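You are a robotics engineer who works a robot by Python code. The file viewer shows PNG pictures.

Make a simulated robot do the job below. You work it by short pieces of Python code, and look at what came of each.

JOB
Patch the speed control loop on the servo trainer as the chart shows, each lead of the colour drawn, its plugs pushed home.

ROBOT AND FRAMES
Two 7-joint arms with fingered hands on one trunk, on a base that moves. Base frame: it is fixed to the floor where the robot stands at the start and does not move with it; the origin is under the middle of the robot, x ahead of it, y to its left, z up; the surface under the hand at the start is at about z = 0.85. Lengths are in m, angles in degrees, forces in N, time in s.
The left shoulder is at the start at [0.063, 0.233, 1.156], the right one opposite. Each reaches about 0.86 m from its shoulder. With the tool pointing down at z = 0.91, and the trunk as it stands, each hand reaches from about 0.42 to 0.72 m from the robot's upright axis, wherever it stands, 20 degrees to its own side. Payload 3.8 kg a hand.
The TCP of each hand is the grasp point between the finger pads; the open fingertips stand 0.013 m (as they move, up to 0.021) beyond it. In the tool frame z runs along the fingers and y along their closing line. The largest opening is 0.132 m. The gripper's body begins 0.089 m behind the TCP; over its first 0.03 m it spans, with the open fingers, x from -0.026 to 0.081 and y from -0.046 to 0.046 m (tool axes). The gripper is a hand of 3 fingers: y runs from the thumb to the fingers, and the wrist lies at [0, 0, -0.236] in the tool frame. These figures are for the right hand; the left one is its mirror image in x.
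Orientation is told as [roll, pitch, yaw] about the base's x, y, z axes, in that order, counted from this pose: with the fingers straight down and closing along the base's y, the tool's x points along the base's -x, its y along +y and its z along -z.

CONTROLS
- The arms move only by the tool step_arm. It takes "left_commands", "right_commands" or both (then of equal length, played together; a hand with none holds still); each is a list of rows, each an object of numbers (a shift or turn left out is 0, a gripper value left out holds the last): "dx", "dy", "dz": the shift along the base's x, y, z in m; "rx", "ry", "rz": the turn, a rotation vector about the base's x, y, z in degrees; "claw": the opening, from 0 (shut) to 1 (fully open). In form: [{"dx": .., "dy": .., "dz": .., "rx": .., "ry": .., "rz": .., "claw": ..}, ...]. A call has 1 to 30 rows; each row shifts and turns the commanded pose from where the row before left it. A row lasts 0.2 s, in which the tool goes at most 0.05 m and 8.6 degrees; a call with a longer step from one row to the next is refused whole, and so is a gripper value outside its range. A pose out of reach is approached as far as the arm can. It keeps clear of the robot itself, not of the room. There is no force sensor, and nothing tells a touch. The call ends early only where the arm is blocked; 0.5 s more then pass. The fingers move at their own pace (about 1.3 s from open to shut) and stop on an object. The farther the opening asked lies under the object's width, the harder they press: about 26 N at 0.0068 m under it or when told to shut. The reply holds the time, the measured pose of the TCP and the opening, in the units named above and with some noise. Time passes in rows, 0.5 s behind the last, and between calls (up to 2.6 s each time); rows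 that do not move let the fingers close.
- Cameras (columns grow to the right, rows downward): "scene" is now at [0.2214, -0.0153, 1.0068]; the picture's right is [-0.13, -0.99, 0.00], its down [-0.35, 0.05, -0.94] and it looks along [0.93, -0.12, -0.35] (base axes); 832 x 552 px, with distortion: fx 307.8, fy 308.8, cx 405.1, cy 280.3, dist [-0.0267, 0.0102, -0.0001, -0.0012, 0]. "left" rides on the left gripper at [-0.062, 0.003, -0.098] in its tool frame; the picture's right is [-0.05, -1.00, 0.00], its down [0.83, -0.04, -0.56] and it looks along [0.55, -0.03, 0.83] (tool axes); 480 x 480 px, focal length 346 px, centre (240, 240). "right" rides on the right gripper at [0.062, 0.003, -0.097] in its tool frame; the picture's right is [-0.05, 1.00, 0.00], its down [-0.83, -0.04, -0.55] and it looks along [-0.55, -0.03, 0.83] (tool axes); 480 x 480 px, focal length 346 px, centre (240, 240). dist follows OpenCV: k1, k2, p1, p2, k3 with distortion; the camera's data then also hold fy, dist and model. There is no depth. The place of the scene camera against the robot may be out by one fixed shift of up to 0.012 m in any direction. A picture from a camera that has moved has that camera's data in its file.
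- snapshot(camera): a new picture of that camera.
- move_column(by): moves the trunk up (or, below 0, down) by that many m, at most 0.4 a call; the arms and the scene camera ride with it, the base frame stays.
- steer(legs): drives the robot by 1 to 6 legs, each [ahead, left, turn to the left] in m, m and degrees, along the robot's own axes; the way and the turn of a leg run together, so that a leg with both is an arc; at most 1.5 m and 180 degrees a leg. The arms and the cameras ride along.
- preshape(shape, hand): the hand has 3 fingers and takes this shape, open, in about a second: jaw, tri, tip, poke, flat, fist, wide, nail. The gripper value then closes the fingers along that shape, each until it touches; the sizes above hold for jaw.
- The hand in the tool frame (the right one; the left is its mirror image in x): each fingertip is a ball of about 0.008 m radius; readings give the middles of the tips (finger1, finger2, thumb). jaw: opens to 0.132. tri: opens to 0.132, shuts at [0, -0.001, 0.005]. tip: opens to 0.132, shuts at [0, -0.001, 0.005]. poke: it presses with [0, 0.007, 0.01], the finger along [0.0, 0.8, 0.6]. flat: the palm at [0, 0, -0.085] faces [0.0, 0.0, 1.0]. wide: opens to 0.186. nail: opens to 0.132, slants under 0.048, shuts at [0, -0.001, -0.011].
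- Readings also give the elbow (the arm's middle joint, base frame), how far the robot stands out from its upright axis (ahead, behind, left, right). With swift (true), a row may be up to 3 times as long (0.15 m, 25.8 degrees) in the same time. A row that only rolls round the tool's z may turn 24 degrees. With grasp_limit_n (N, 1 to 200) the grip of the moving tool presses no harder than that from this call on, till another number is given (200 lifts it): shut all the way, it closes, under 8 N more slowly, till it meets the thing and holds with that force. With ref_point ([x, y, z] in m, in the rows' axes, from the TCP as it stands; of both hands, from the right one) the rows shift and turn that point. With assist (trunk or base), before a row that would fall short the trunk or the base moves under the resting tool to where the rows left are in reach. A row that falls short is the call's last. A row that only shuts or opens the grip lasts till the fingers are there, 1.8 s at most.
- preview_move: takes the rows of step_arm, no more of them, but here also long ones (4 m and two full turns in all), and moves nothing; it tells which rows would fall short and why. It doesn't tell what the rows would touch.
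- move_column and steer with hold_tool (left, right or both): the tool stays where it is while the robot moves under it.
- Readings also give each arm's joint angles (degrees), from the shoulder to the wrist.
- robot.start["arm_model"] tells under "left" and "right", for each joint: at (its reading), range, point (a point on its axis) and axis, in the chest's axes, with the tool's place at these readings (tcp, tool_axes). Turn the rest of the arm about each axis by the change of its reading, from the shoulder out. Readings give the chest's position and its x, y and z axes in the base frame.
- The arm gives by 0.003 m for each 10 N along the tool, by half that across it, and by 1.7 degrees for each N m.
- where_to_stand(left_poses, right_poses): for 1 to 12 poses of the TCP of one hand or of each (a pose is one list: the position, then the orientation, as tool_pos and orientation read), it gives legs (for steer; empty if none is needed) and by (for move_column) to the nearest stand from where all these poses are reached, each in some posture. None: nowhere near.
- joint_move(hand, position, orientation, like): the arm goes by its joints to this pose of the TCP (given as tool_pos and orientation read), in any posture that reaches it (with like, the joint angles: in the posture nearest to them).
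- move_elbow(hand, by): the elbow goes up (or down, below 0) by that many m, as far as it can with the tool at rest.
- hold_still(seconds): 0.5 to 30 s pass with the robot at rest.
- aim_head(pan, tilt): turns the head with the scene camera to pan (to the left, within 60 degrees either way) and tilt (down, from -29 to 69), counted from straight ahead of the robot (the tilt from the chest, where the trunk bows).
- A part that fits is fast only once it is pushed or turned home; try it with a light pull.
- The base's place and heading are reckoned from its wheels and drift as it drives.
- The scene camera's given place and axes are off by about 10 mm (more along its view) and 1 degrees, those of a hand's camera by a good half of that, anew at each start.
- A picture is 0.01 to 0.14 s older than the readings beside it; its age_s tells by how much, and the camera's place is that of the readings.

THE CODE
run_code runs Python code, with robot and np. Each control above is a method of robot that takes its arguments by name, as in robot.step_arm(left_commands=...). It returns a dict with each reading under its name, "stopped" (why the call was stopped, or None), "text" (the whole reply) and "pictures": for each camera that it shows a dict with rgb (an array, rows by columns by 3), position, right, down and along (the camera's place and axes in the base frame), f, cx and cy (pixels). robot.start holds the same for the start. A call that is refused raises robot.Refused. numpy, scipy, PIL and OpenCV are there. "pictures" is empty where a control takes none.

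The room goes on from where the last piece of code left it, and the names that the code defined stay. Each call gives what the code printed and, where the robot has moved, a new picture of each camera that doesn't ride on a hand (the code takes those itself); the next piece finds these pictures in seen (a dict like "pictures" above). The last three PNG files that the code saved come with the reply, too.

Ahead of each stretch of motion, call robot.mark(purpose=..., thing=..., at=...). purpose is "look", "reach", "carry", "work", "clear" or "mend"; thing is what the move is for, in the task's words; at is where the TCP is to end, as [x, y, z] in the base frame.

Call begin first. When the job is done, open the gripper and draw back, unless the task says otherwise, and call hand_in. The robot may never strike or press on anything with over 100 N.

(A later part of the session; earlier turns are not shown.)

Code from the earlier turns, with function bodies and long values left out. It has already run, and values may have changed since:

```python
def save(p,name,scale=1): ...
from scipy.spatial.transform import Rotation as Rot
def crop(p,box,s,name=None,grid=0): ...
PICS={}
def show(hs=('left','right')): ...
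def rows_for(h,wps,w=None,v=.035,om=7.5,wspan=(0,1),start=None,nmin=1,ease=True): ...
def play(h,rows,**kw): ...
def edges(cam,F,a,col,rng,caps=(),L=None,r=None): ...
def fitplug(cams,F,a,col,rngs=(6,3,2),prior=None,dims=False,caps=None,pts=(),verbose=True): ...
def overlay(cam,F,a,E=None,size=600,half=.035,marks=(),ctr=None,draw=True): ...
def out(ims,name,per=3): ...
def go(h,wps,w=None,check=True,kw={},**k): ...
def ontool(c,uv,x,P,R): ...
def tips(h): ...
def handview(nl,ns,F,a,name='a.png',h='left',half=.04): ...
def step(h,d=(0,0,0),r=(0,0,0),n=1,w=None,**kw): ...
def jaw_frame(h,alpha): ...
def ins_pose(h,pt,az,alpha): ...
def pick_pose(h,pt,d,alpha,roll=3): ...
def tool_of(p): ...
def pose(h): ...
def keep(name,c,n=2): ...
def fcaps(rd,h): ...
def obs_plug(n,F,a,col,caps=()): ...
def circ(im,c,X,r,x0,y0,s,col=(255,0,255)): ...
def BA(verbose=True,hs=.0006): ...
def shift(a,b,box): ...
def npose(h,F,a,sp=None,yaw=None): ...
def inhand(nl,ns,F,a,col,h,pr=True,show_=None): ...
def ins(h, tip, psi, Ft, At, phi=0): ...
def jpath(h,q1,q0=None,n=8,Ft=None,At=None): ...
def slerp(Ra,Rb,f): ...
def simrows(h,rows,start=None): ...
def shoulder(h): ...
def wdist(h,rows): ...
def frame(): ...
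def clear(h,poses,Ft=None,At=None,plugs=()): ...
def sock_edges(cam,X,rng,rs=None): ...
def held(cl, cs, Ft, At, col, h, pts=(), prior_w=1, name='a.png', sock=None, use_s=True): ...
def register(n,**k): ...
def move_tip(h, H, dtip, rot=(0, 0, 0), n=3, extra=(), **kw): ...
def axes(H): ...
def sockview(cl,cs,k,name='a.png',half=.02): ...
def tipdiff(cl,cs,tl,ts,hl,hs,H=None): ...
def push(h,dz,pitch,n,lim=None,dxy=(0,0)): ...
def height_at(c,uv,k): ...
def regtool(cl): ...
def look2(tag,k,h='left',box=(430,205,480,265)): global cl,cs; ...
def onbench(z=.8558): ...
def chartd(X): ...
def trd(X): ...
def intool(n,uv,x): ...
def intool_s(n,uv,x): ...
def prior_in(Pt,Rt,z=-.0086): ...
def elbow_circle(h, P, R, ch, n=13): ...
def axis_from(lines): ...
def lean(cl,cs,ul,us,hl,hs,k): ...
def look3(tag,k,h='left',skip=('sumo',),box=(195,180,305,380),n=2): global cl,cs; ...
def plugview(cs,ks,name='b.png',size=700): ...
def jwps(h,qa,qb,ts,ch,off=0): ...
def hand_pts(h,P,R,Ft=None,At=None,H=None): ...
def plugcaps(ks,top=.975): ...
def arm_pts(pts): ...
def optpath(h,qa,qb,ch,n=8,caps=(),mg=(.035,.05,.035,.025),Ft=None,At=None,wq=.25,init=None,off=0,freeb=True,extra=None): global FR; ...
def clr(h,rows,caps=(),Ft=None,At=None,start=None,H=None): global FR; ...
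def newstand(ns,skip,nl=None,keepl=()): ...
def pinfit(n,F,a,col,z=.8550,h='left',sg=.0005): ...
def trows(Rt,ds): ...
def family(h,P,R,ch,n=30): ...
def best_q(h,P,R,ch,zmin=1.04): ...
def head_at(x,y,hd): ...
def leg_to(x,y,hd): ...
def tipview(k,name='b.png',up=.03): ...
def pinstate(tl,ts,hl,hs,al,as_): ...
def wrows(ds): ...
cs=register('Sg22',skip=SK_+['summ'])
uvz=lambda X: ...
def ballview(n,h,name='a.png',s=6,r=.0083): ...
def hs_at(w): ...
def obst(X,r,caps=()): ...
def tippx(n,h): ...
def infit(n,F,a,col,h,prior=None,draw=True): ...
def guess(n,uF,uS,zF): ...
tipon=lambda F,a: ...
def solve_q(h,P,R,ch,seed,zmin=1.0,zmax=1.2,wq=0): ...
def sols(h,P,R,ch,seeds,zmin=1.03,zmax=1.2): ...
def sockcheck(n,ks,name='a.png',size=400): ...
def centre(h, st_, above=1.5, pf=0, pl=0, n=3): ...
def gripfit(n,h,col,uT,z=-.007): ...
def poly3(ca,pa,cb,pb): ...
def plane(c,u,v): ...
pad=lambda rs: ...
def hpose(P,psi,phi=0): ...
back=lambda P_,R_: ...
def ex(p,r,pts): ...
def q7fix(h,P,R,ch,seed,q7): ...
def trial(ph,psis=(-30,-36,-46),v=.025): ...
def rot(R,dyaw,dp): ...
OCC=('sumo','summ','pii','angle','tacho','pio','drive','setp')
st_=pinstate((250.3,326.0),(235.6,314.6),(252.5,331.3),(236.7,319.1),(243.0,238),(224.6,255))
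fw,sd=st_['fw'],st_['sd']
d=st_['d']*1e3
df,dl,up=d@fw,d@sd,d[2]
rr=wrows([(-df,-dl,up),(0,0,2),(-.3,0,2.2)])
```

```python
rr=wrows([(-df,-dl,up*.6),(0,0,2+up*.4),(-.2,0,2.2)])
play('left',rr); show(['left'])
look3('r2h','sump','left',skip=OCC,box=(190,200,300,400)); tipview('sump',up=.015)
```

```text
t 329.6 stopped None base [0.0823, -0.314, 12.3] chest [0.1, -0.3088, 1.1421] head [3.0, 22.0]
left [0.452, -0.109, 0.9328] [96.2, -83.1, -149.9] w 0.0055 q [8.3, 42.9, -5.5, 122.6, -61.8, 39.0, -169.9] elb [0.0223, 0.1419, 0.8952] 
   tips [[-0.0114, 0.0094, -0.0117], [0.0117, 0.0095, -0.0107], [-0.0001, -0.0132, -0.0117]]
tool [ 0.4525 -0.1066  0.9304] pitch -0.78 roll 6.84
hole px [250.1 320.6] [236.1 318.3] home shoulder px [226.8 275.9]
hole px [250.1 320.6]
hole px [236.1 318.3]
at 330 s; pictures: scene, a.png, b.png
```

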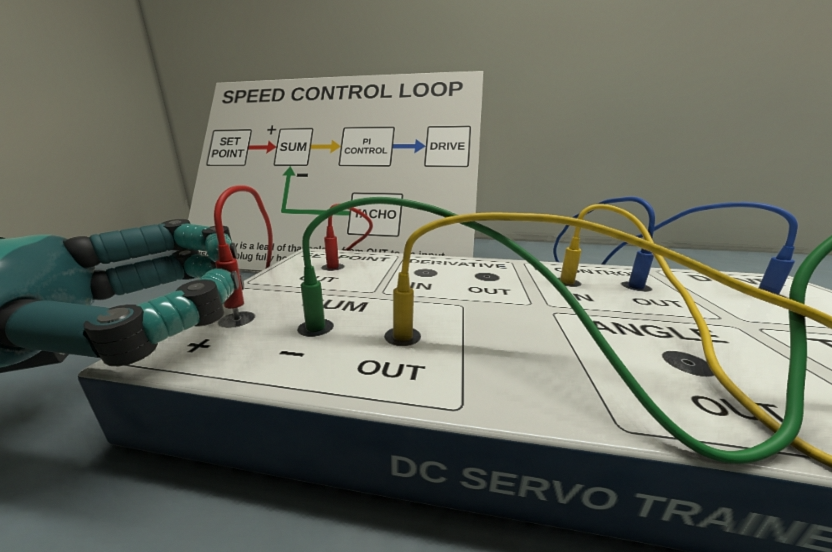

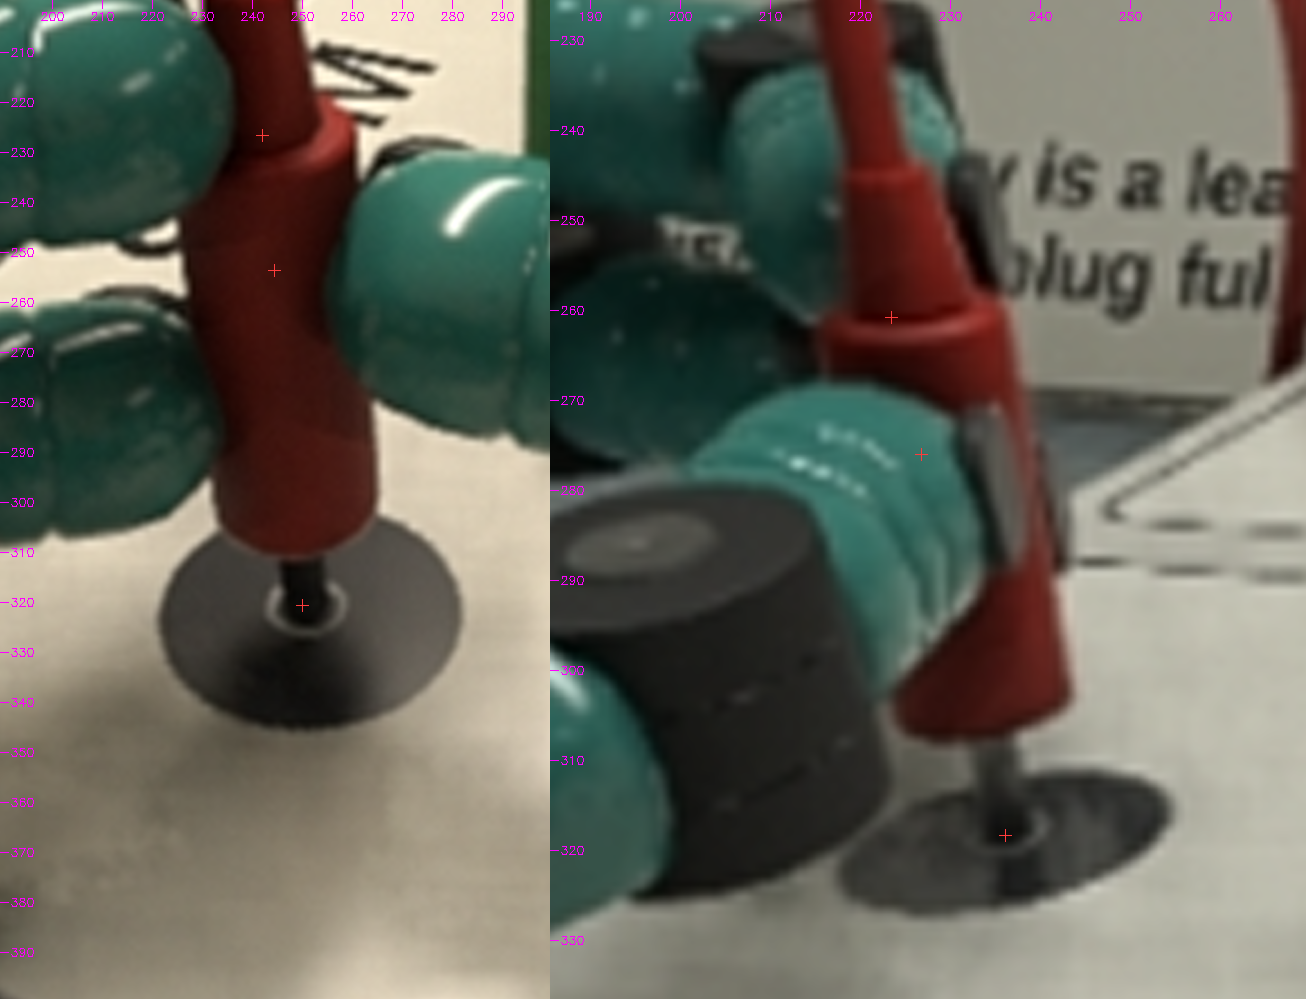

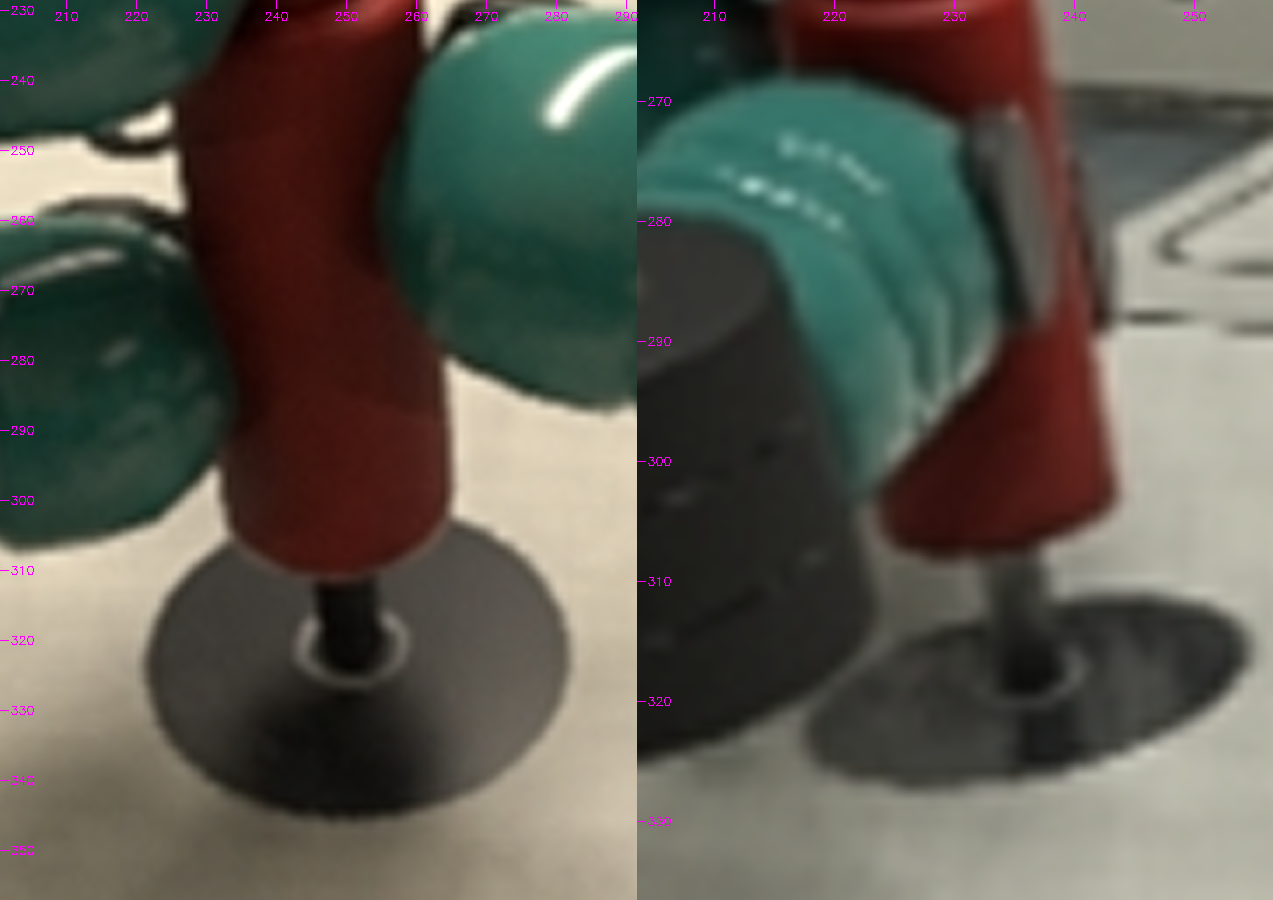

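```python
push('left',.008,2,3,10,tuple(-fw[:2]*.0009))
look3('r2i','sump','left',skip=OCC,box=(190,200,300,400))
```

```text
t 330.6 stopped None base [0.0823, -0.314, 12.3] chest [0.0987, -0.3092, 1.1421] head [3.0, 22.0]
left [0.4522, -0.1084, 0.9269] [80.3, -83.0, -134.4] w 0.0054 q [8.3, 41.6, -4.5, 122.3, -65.8, 41.6, -166.8] elb [0.0209, 0.1378, 0.8914] 
   tips [[-0.0114, 0.0094, -0.0117], [0.0117, 0.0095, -0.0107], [-0.0001, -0.0132, -0.0117]]
tool [ 0.4522 -0.1066  0.9246] pitch 1.11 roll 6.95
hole px [248.7 307.5] [236.5 320. ] home shoulder px [227.2 277.9]
at 331 s; pictures: scene, a.png
```

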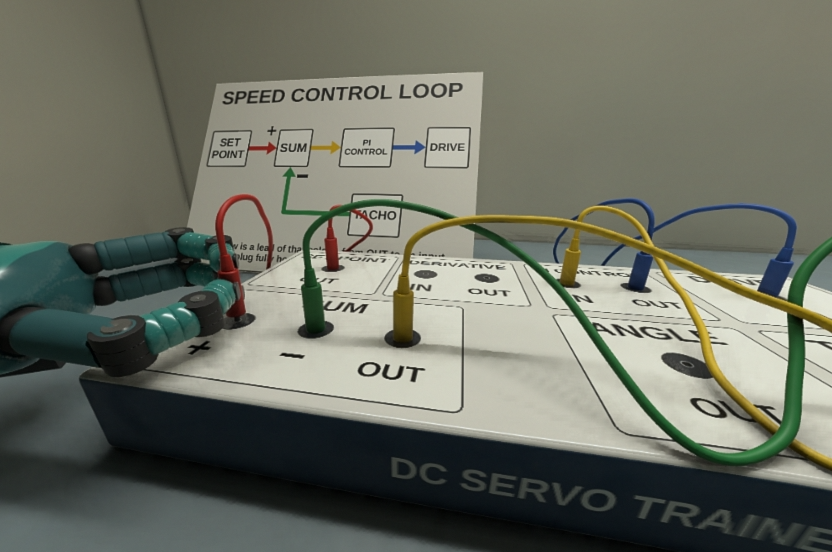

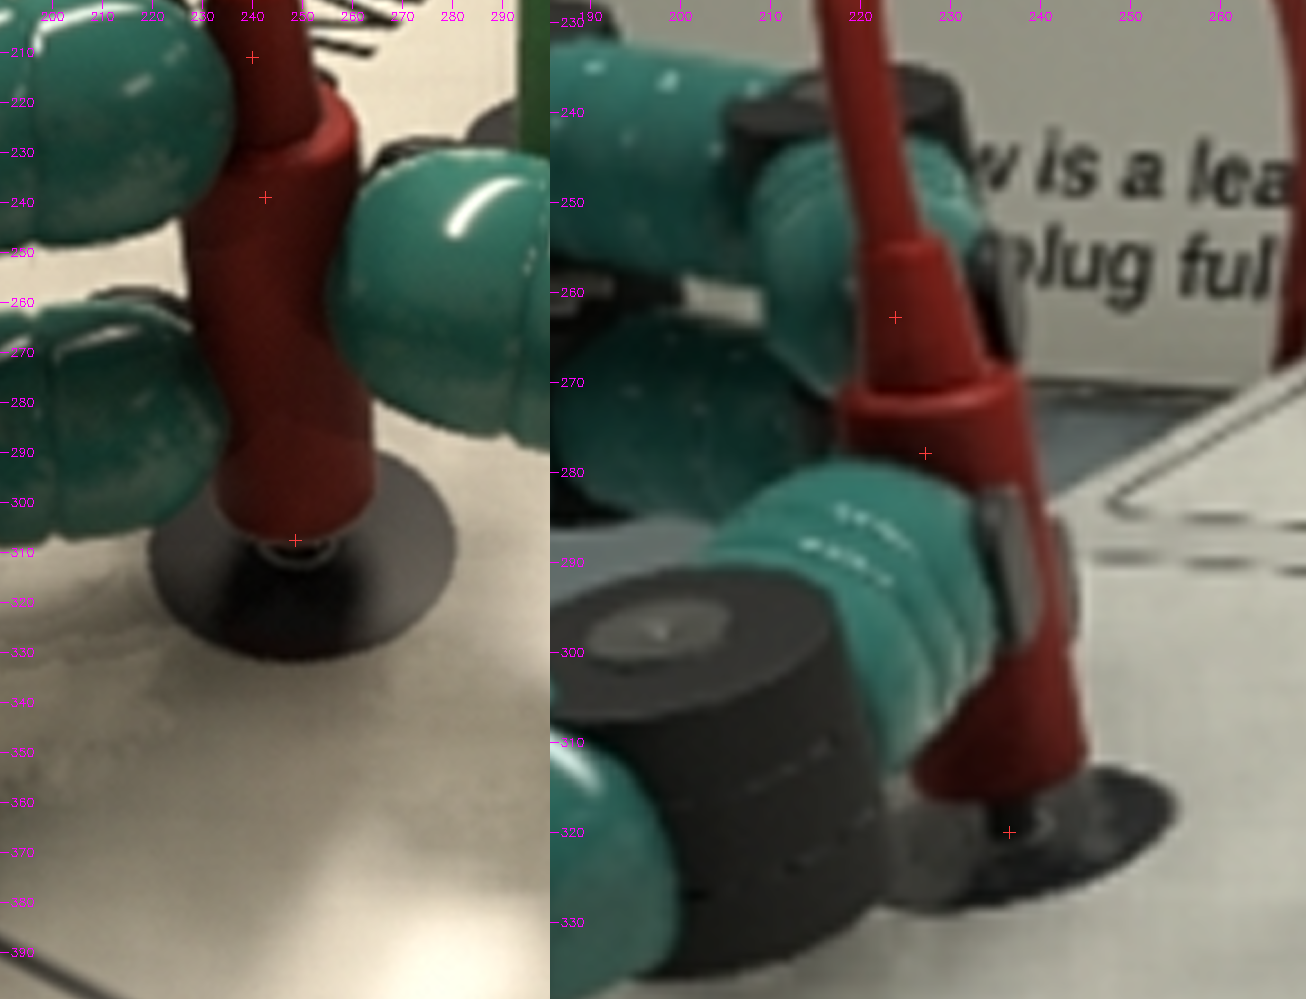

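```python
push('left',.0088,1.5,3,10)
look3('r2j','sump','left',skip=OCC,box=(190,200,300,400)); plugview(cs,['sump','summ'])
```

```text
t 331.5 stopped None base [0.0823, -0.314, 12.3] chest [0.0983, -0.3093, 1.1421] head [3.0, 22.0]
left [0.4513, -0.1082, 0.9197] [69.7, -82.5, -123.8] w 0.0057 q [8.3, 42.4, -5.2, 122.2, -67.1, 41.1, -166.0] elb [0.0203, 0.1401, 0.8902] 
   tips [[-0.0114, 0.0094, -0.0117], [0.012, 0.0092, -0.0119], [-0.0001, -0.0132, -0.0117]]
tool [ 0.4522 -0.1066  0.9182] pitch 2.62 roll 7.04
hole px [247.6 294.1] [236.9 319.9] home shoulder px [227.6 277.8]
at 331 s; pictures: scene, a.png, b.png
```

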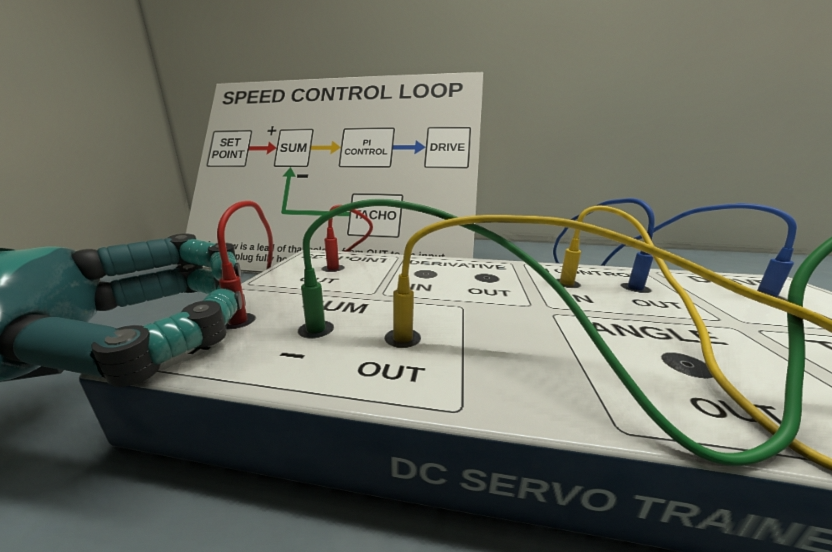

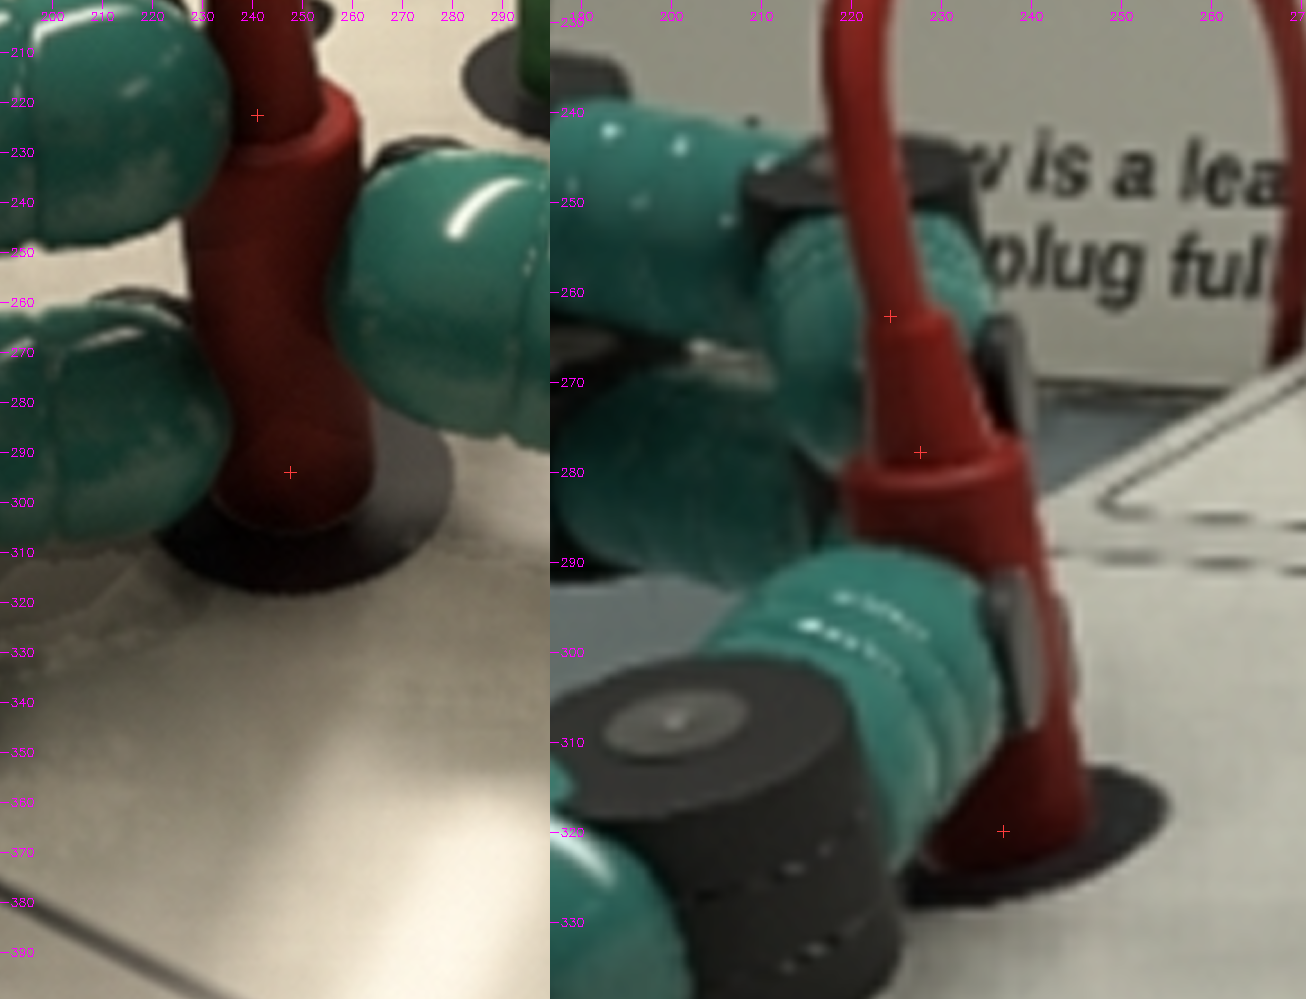

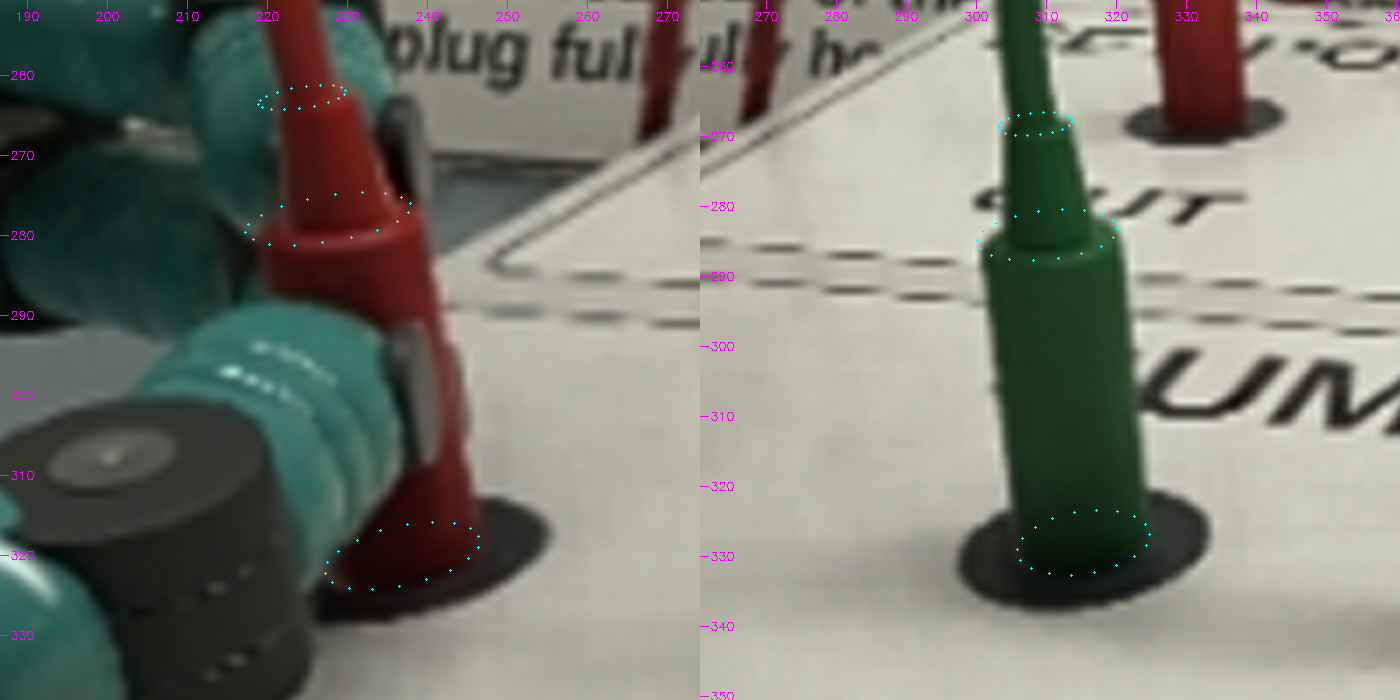

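```python
push('left',-.0063,0,2,10)
look3('r2k','sump','left',skip=OCC,box=(190,200,300,400)); plugview(cs,['sump','summ'])
```

```text
t 332.3 stopped None base [0.0823, -0.314, 12.3] chest [0.099, -0.3091, 1.1419] head [3.0, 22.0]
left [0.4518, -0.1095, 0.92] [66.7, -82.6, -120.8] w 0.0057 q [8.3, 42.8, -5.1, 122.7, -67.4, 41.0, -165.1] elb [0.0179, 0.1446, 0.8961] 
   tips [[-0.0114, 0.0094, -0.0117], [0.012, 0.0092, -0.0119], [-0.0001, -0.0132, -0.0117]]
tool [ 0.4512 -0.1058  0.9189] pitch 2.89 roll 6.81
hole px [246.5 293. ] [236.3 319.6] home shoulder px [227.  277.3]
at 332 s; pictures: scene, a.png, b.png
```

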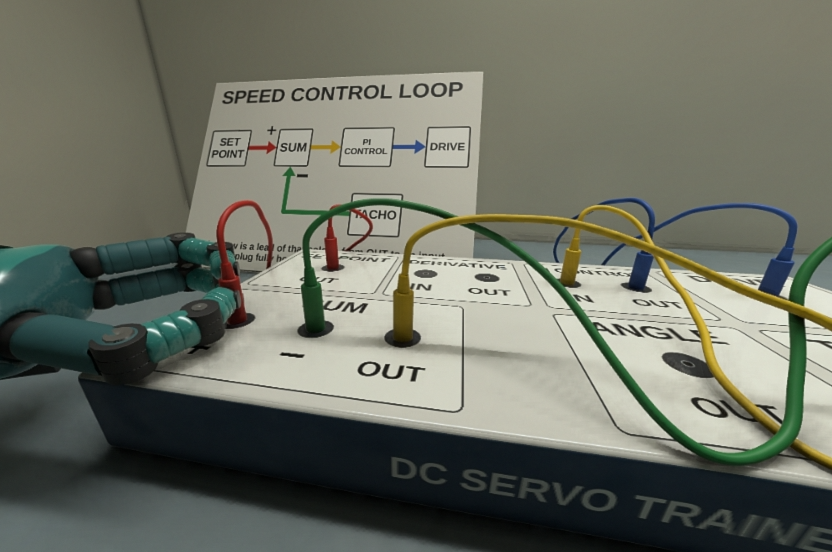

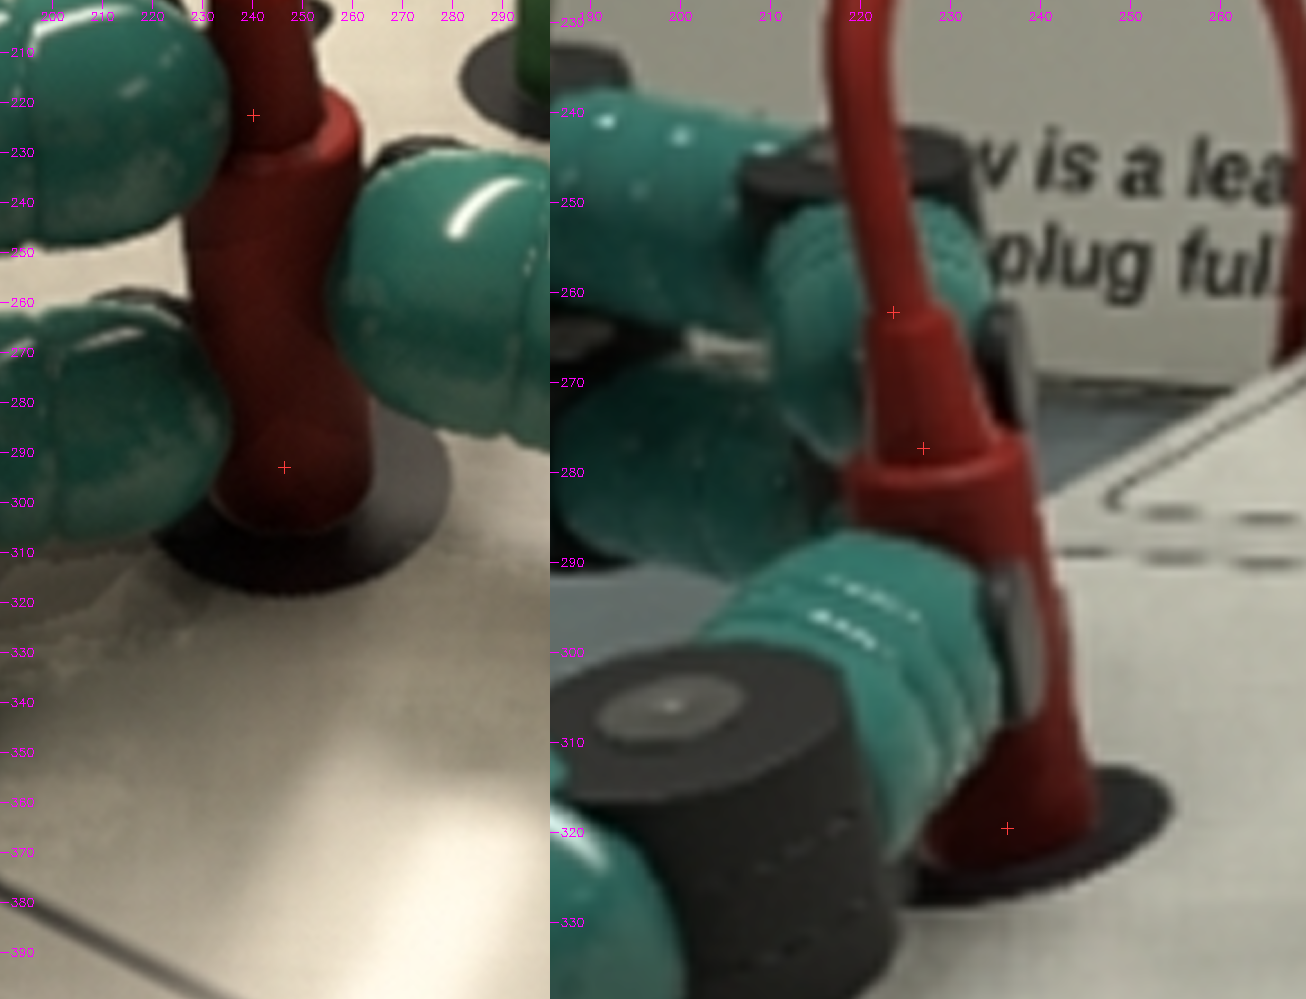

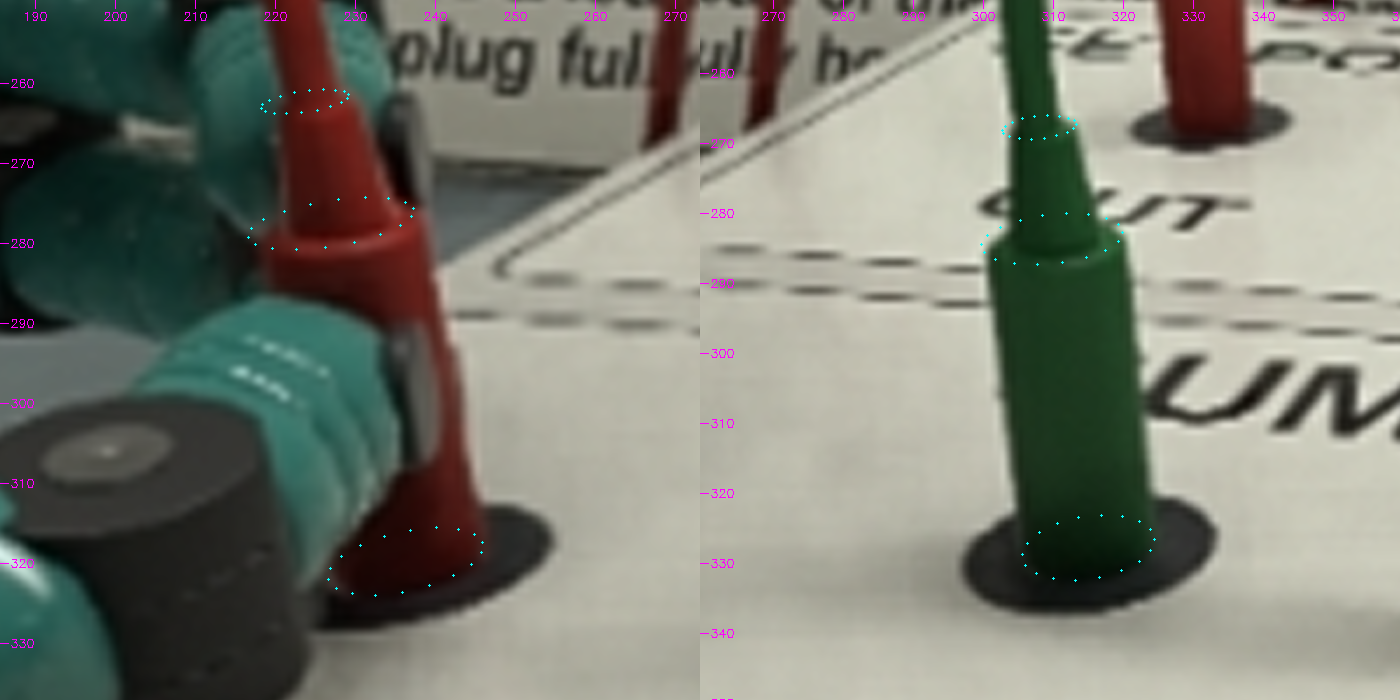

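```python
P0,R0=pose('left'); 
Rr=lambda dp:Rot.from_rotvec(sd*dp,degrees=True).as_matrix()@R0
W=[(P0-fw*.028+[0,0,.006],Rr(2)),(P0-fw*.06+[0,.012,.035],Rr(10)),(P0-fw*.08+[0,.06,.10],Rr(25))]
rows=rows_for('left',W,v=.03,om=6); t=robot.preview_move(left_commands=[dict(claw=.022/.132)]+rows)['text']; print(t, W[-1][0])
clr('left',rows,plugcaps(['summ','sumo','setp']),None,None,H=hs_at(.022))
if 'every row' in t:
    robot.mark(purpose='clear',thing='red lead plug in SUM +',at=[float(x) for x in W[-1][0]])
    play('left',[dict(claw=.022/.132)],grasp_limit_n=200)
    play('left',rows); show(['left','right'])
    keep('Lend','left',1); save(PICS['Lend'],'c.png',1.8)
    keep('Send','scene',3); save(PICS['Send'],'a.png',1.8)
    cs=register('Send',skip=list(OCC)+['sump'],verbose=False)
    plugview(cs,['setp','sump','summ','sumo','pii','pio'],'b.png',size=450)
```

```text
every row is in reach
left fingertips at the last pose, as now bent (base frame): [[0.408, 0.024, 1.037], [0.402, 0.034, 1.016], [0.386, 0.017, 1.025]] [0.4041 0.0181 1.0213]
clear trainer/bench/chart/plugs
 [[  8  18  36  56  80 106 127 136]
 [ 53  66  82 100 119 138 154 161]
 [177 192 208 221 232 244 252 255]
 [ 51  75  96 115 134 153 169 176]]
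t 335.6 stopped None base [0.0823, -0.314, 12.3] chest [0.099, -0.3091, 1.142] head [3.0, 22.0]
left [0.4033, 0.0162, 1.0205] [12.4, -61.1, -67.9] w 0.0225 q [-2.3, 74.1, 28.4, 127.1, -57.6, 56.1, -141.3] elb [-0.0049, 0.2368, 1.0612] 
   tips [[-0.0112, 0.019, -0.0114], [0.0125, 0.0185, -0.0109], [0.0002, -0.0201, -0.0127]]
right [0.5404, -0.5217, 1.121] [19.7, 68.9, -98.6] w 0.0217 q [-24.7, 79.1, 56.2, 128.8, 129.2, -41.1, 48.2] elb [0.1836, -0.8679, 1.1215] 
   tips [[0.0118, 0.0192, -0.0106], [-0.0126, 0.0188, -0.0104], [-0.0003, -0.02, -0.0117]]
at 336 s; pictures: scene, c.png, a.png, b.png
```

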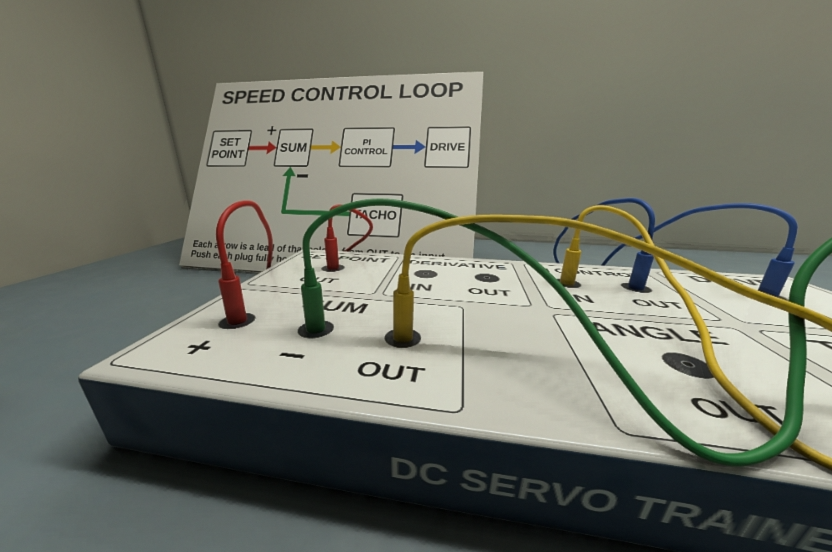

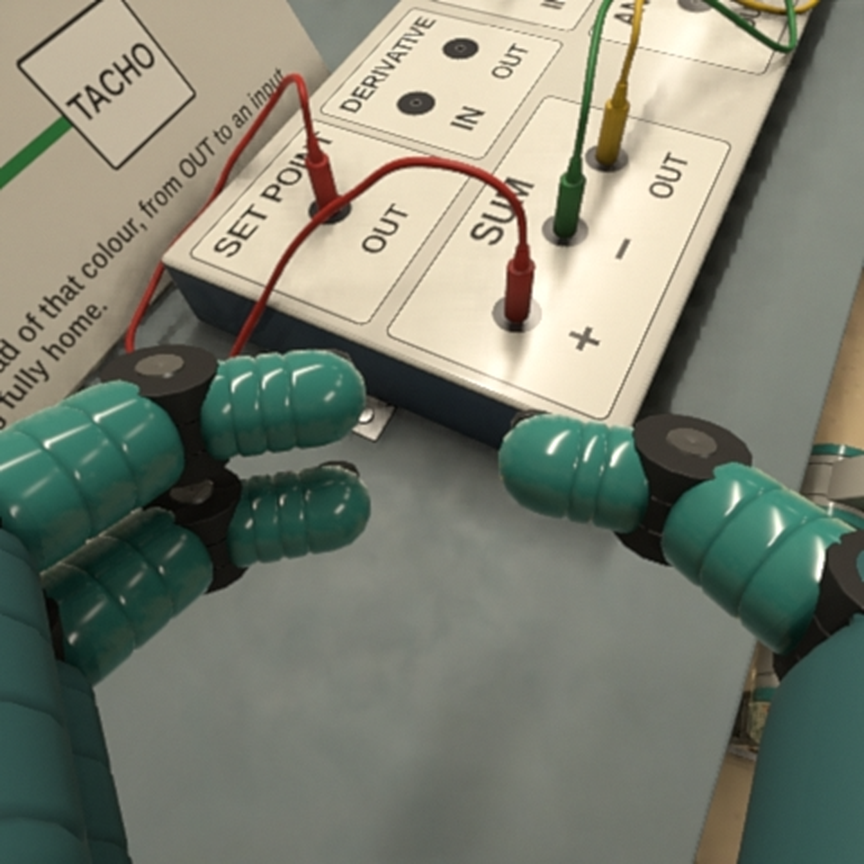

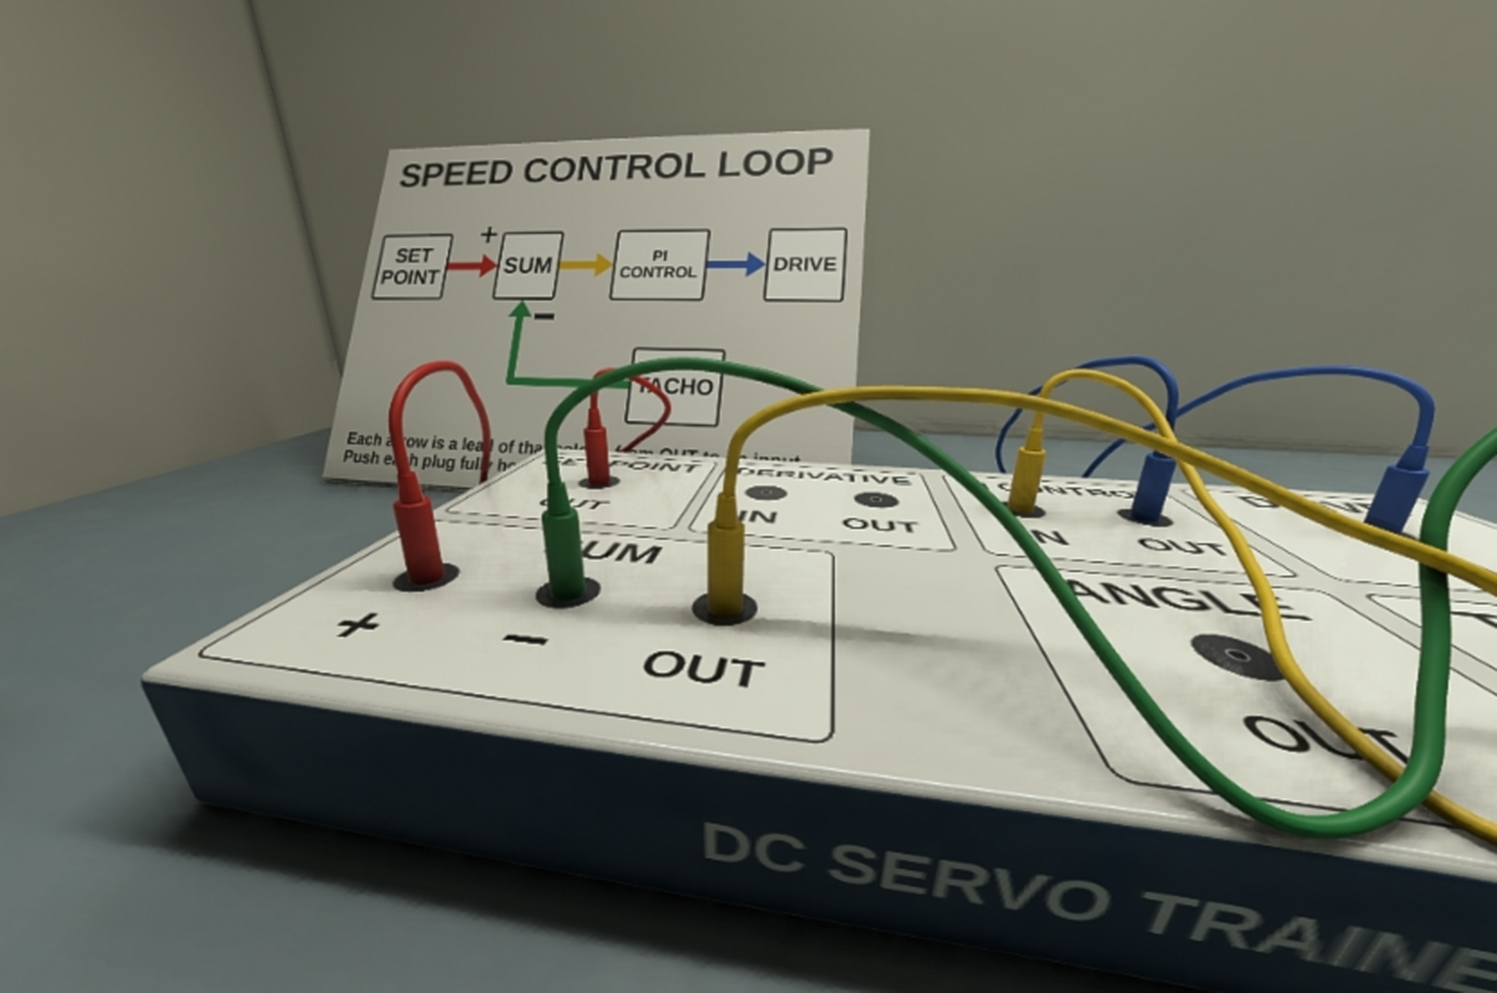

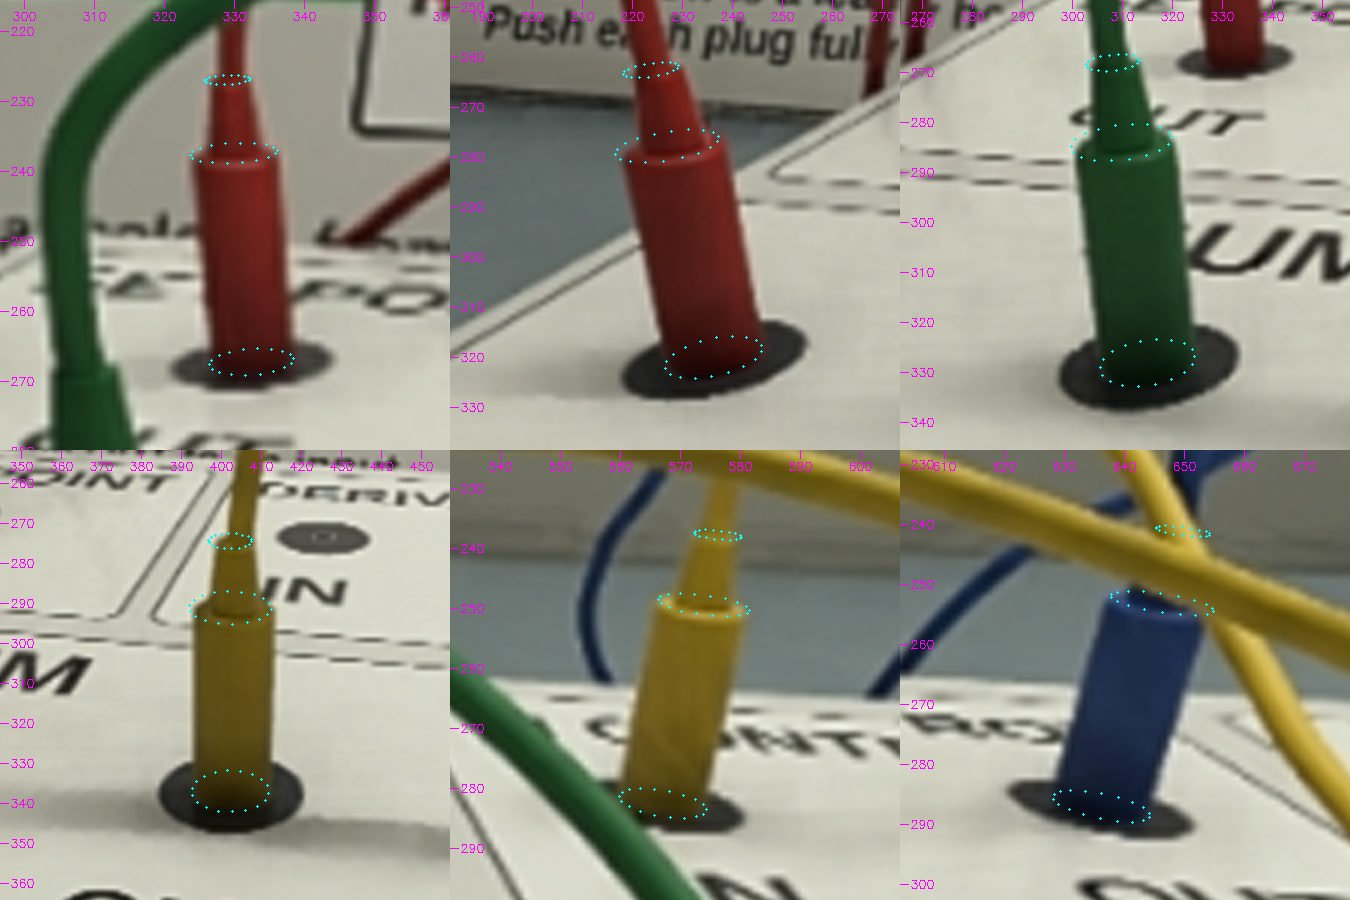

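```python
keep('Rend','right',1); save(PICS['Rend'],'c.png',1.6)
plugview(cs,['drive'],'b.png',size=600)
c=register('Lr2f',skip=list(OCC)+['sump'],verbose=False); plugview(c,['tacho','drive'],'a.png',size=500)
```

```text
at 336 s; pictures: c.png, b.png, a.png
```

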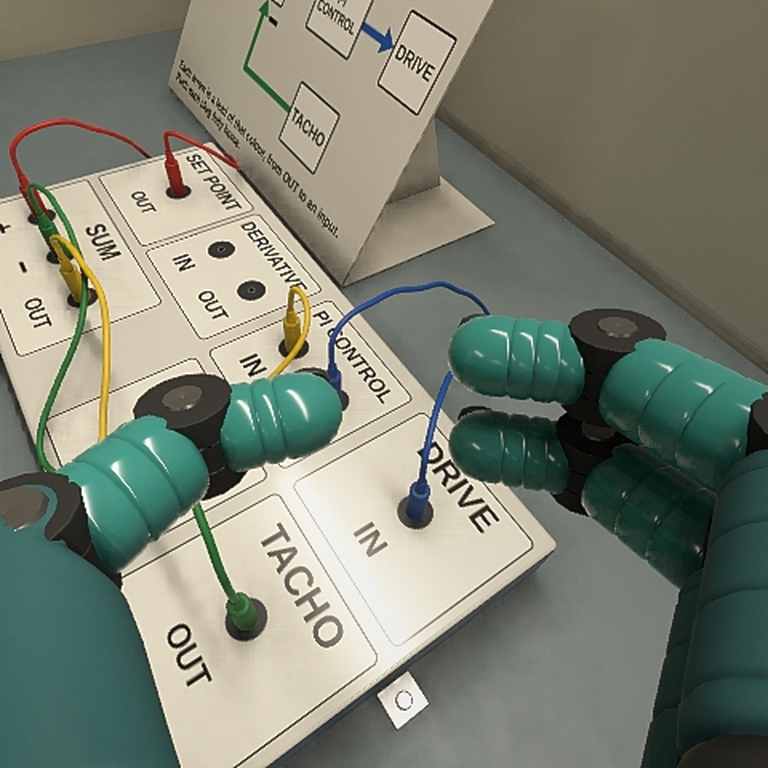

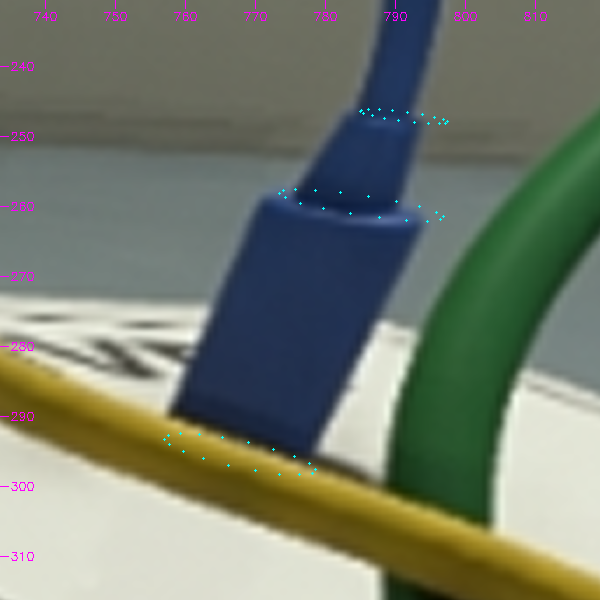

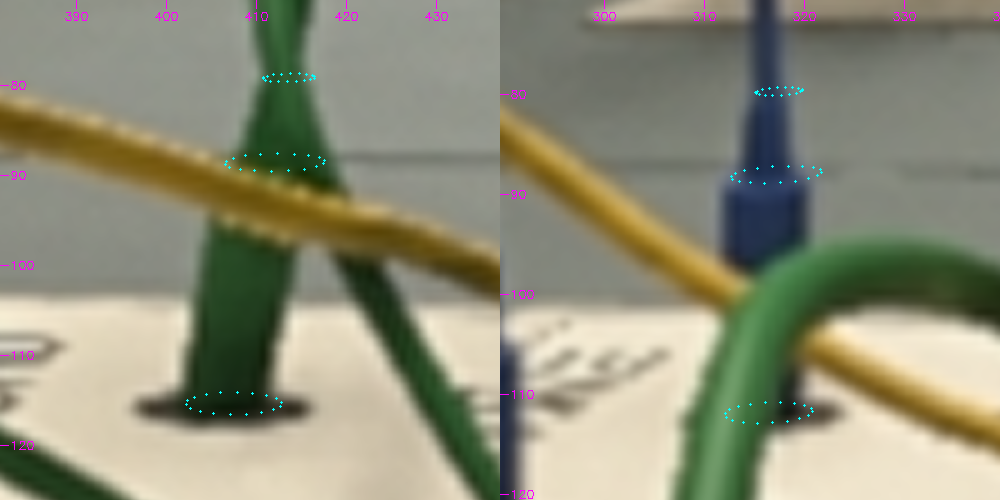

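Request:
hand_in()

```text
Handed in.
```

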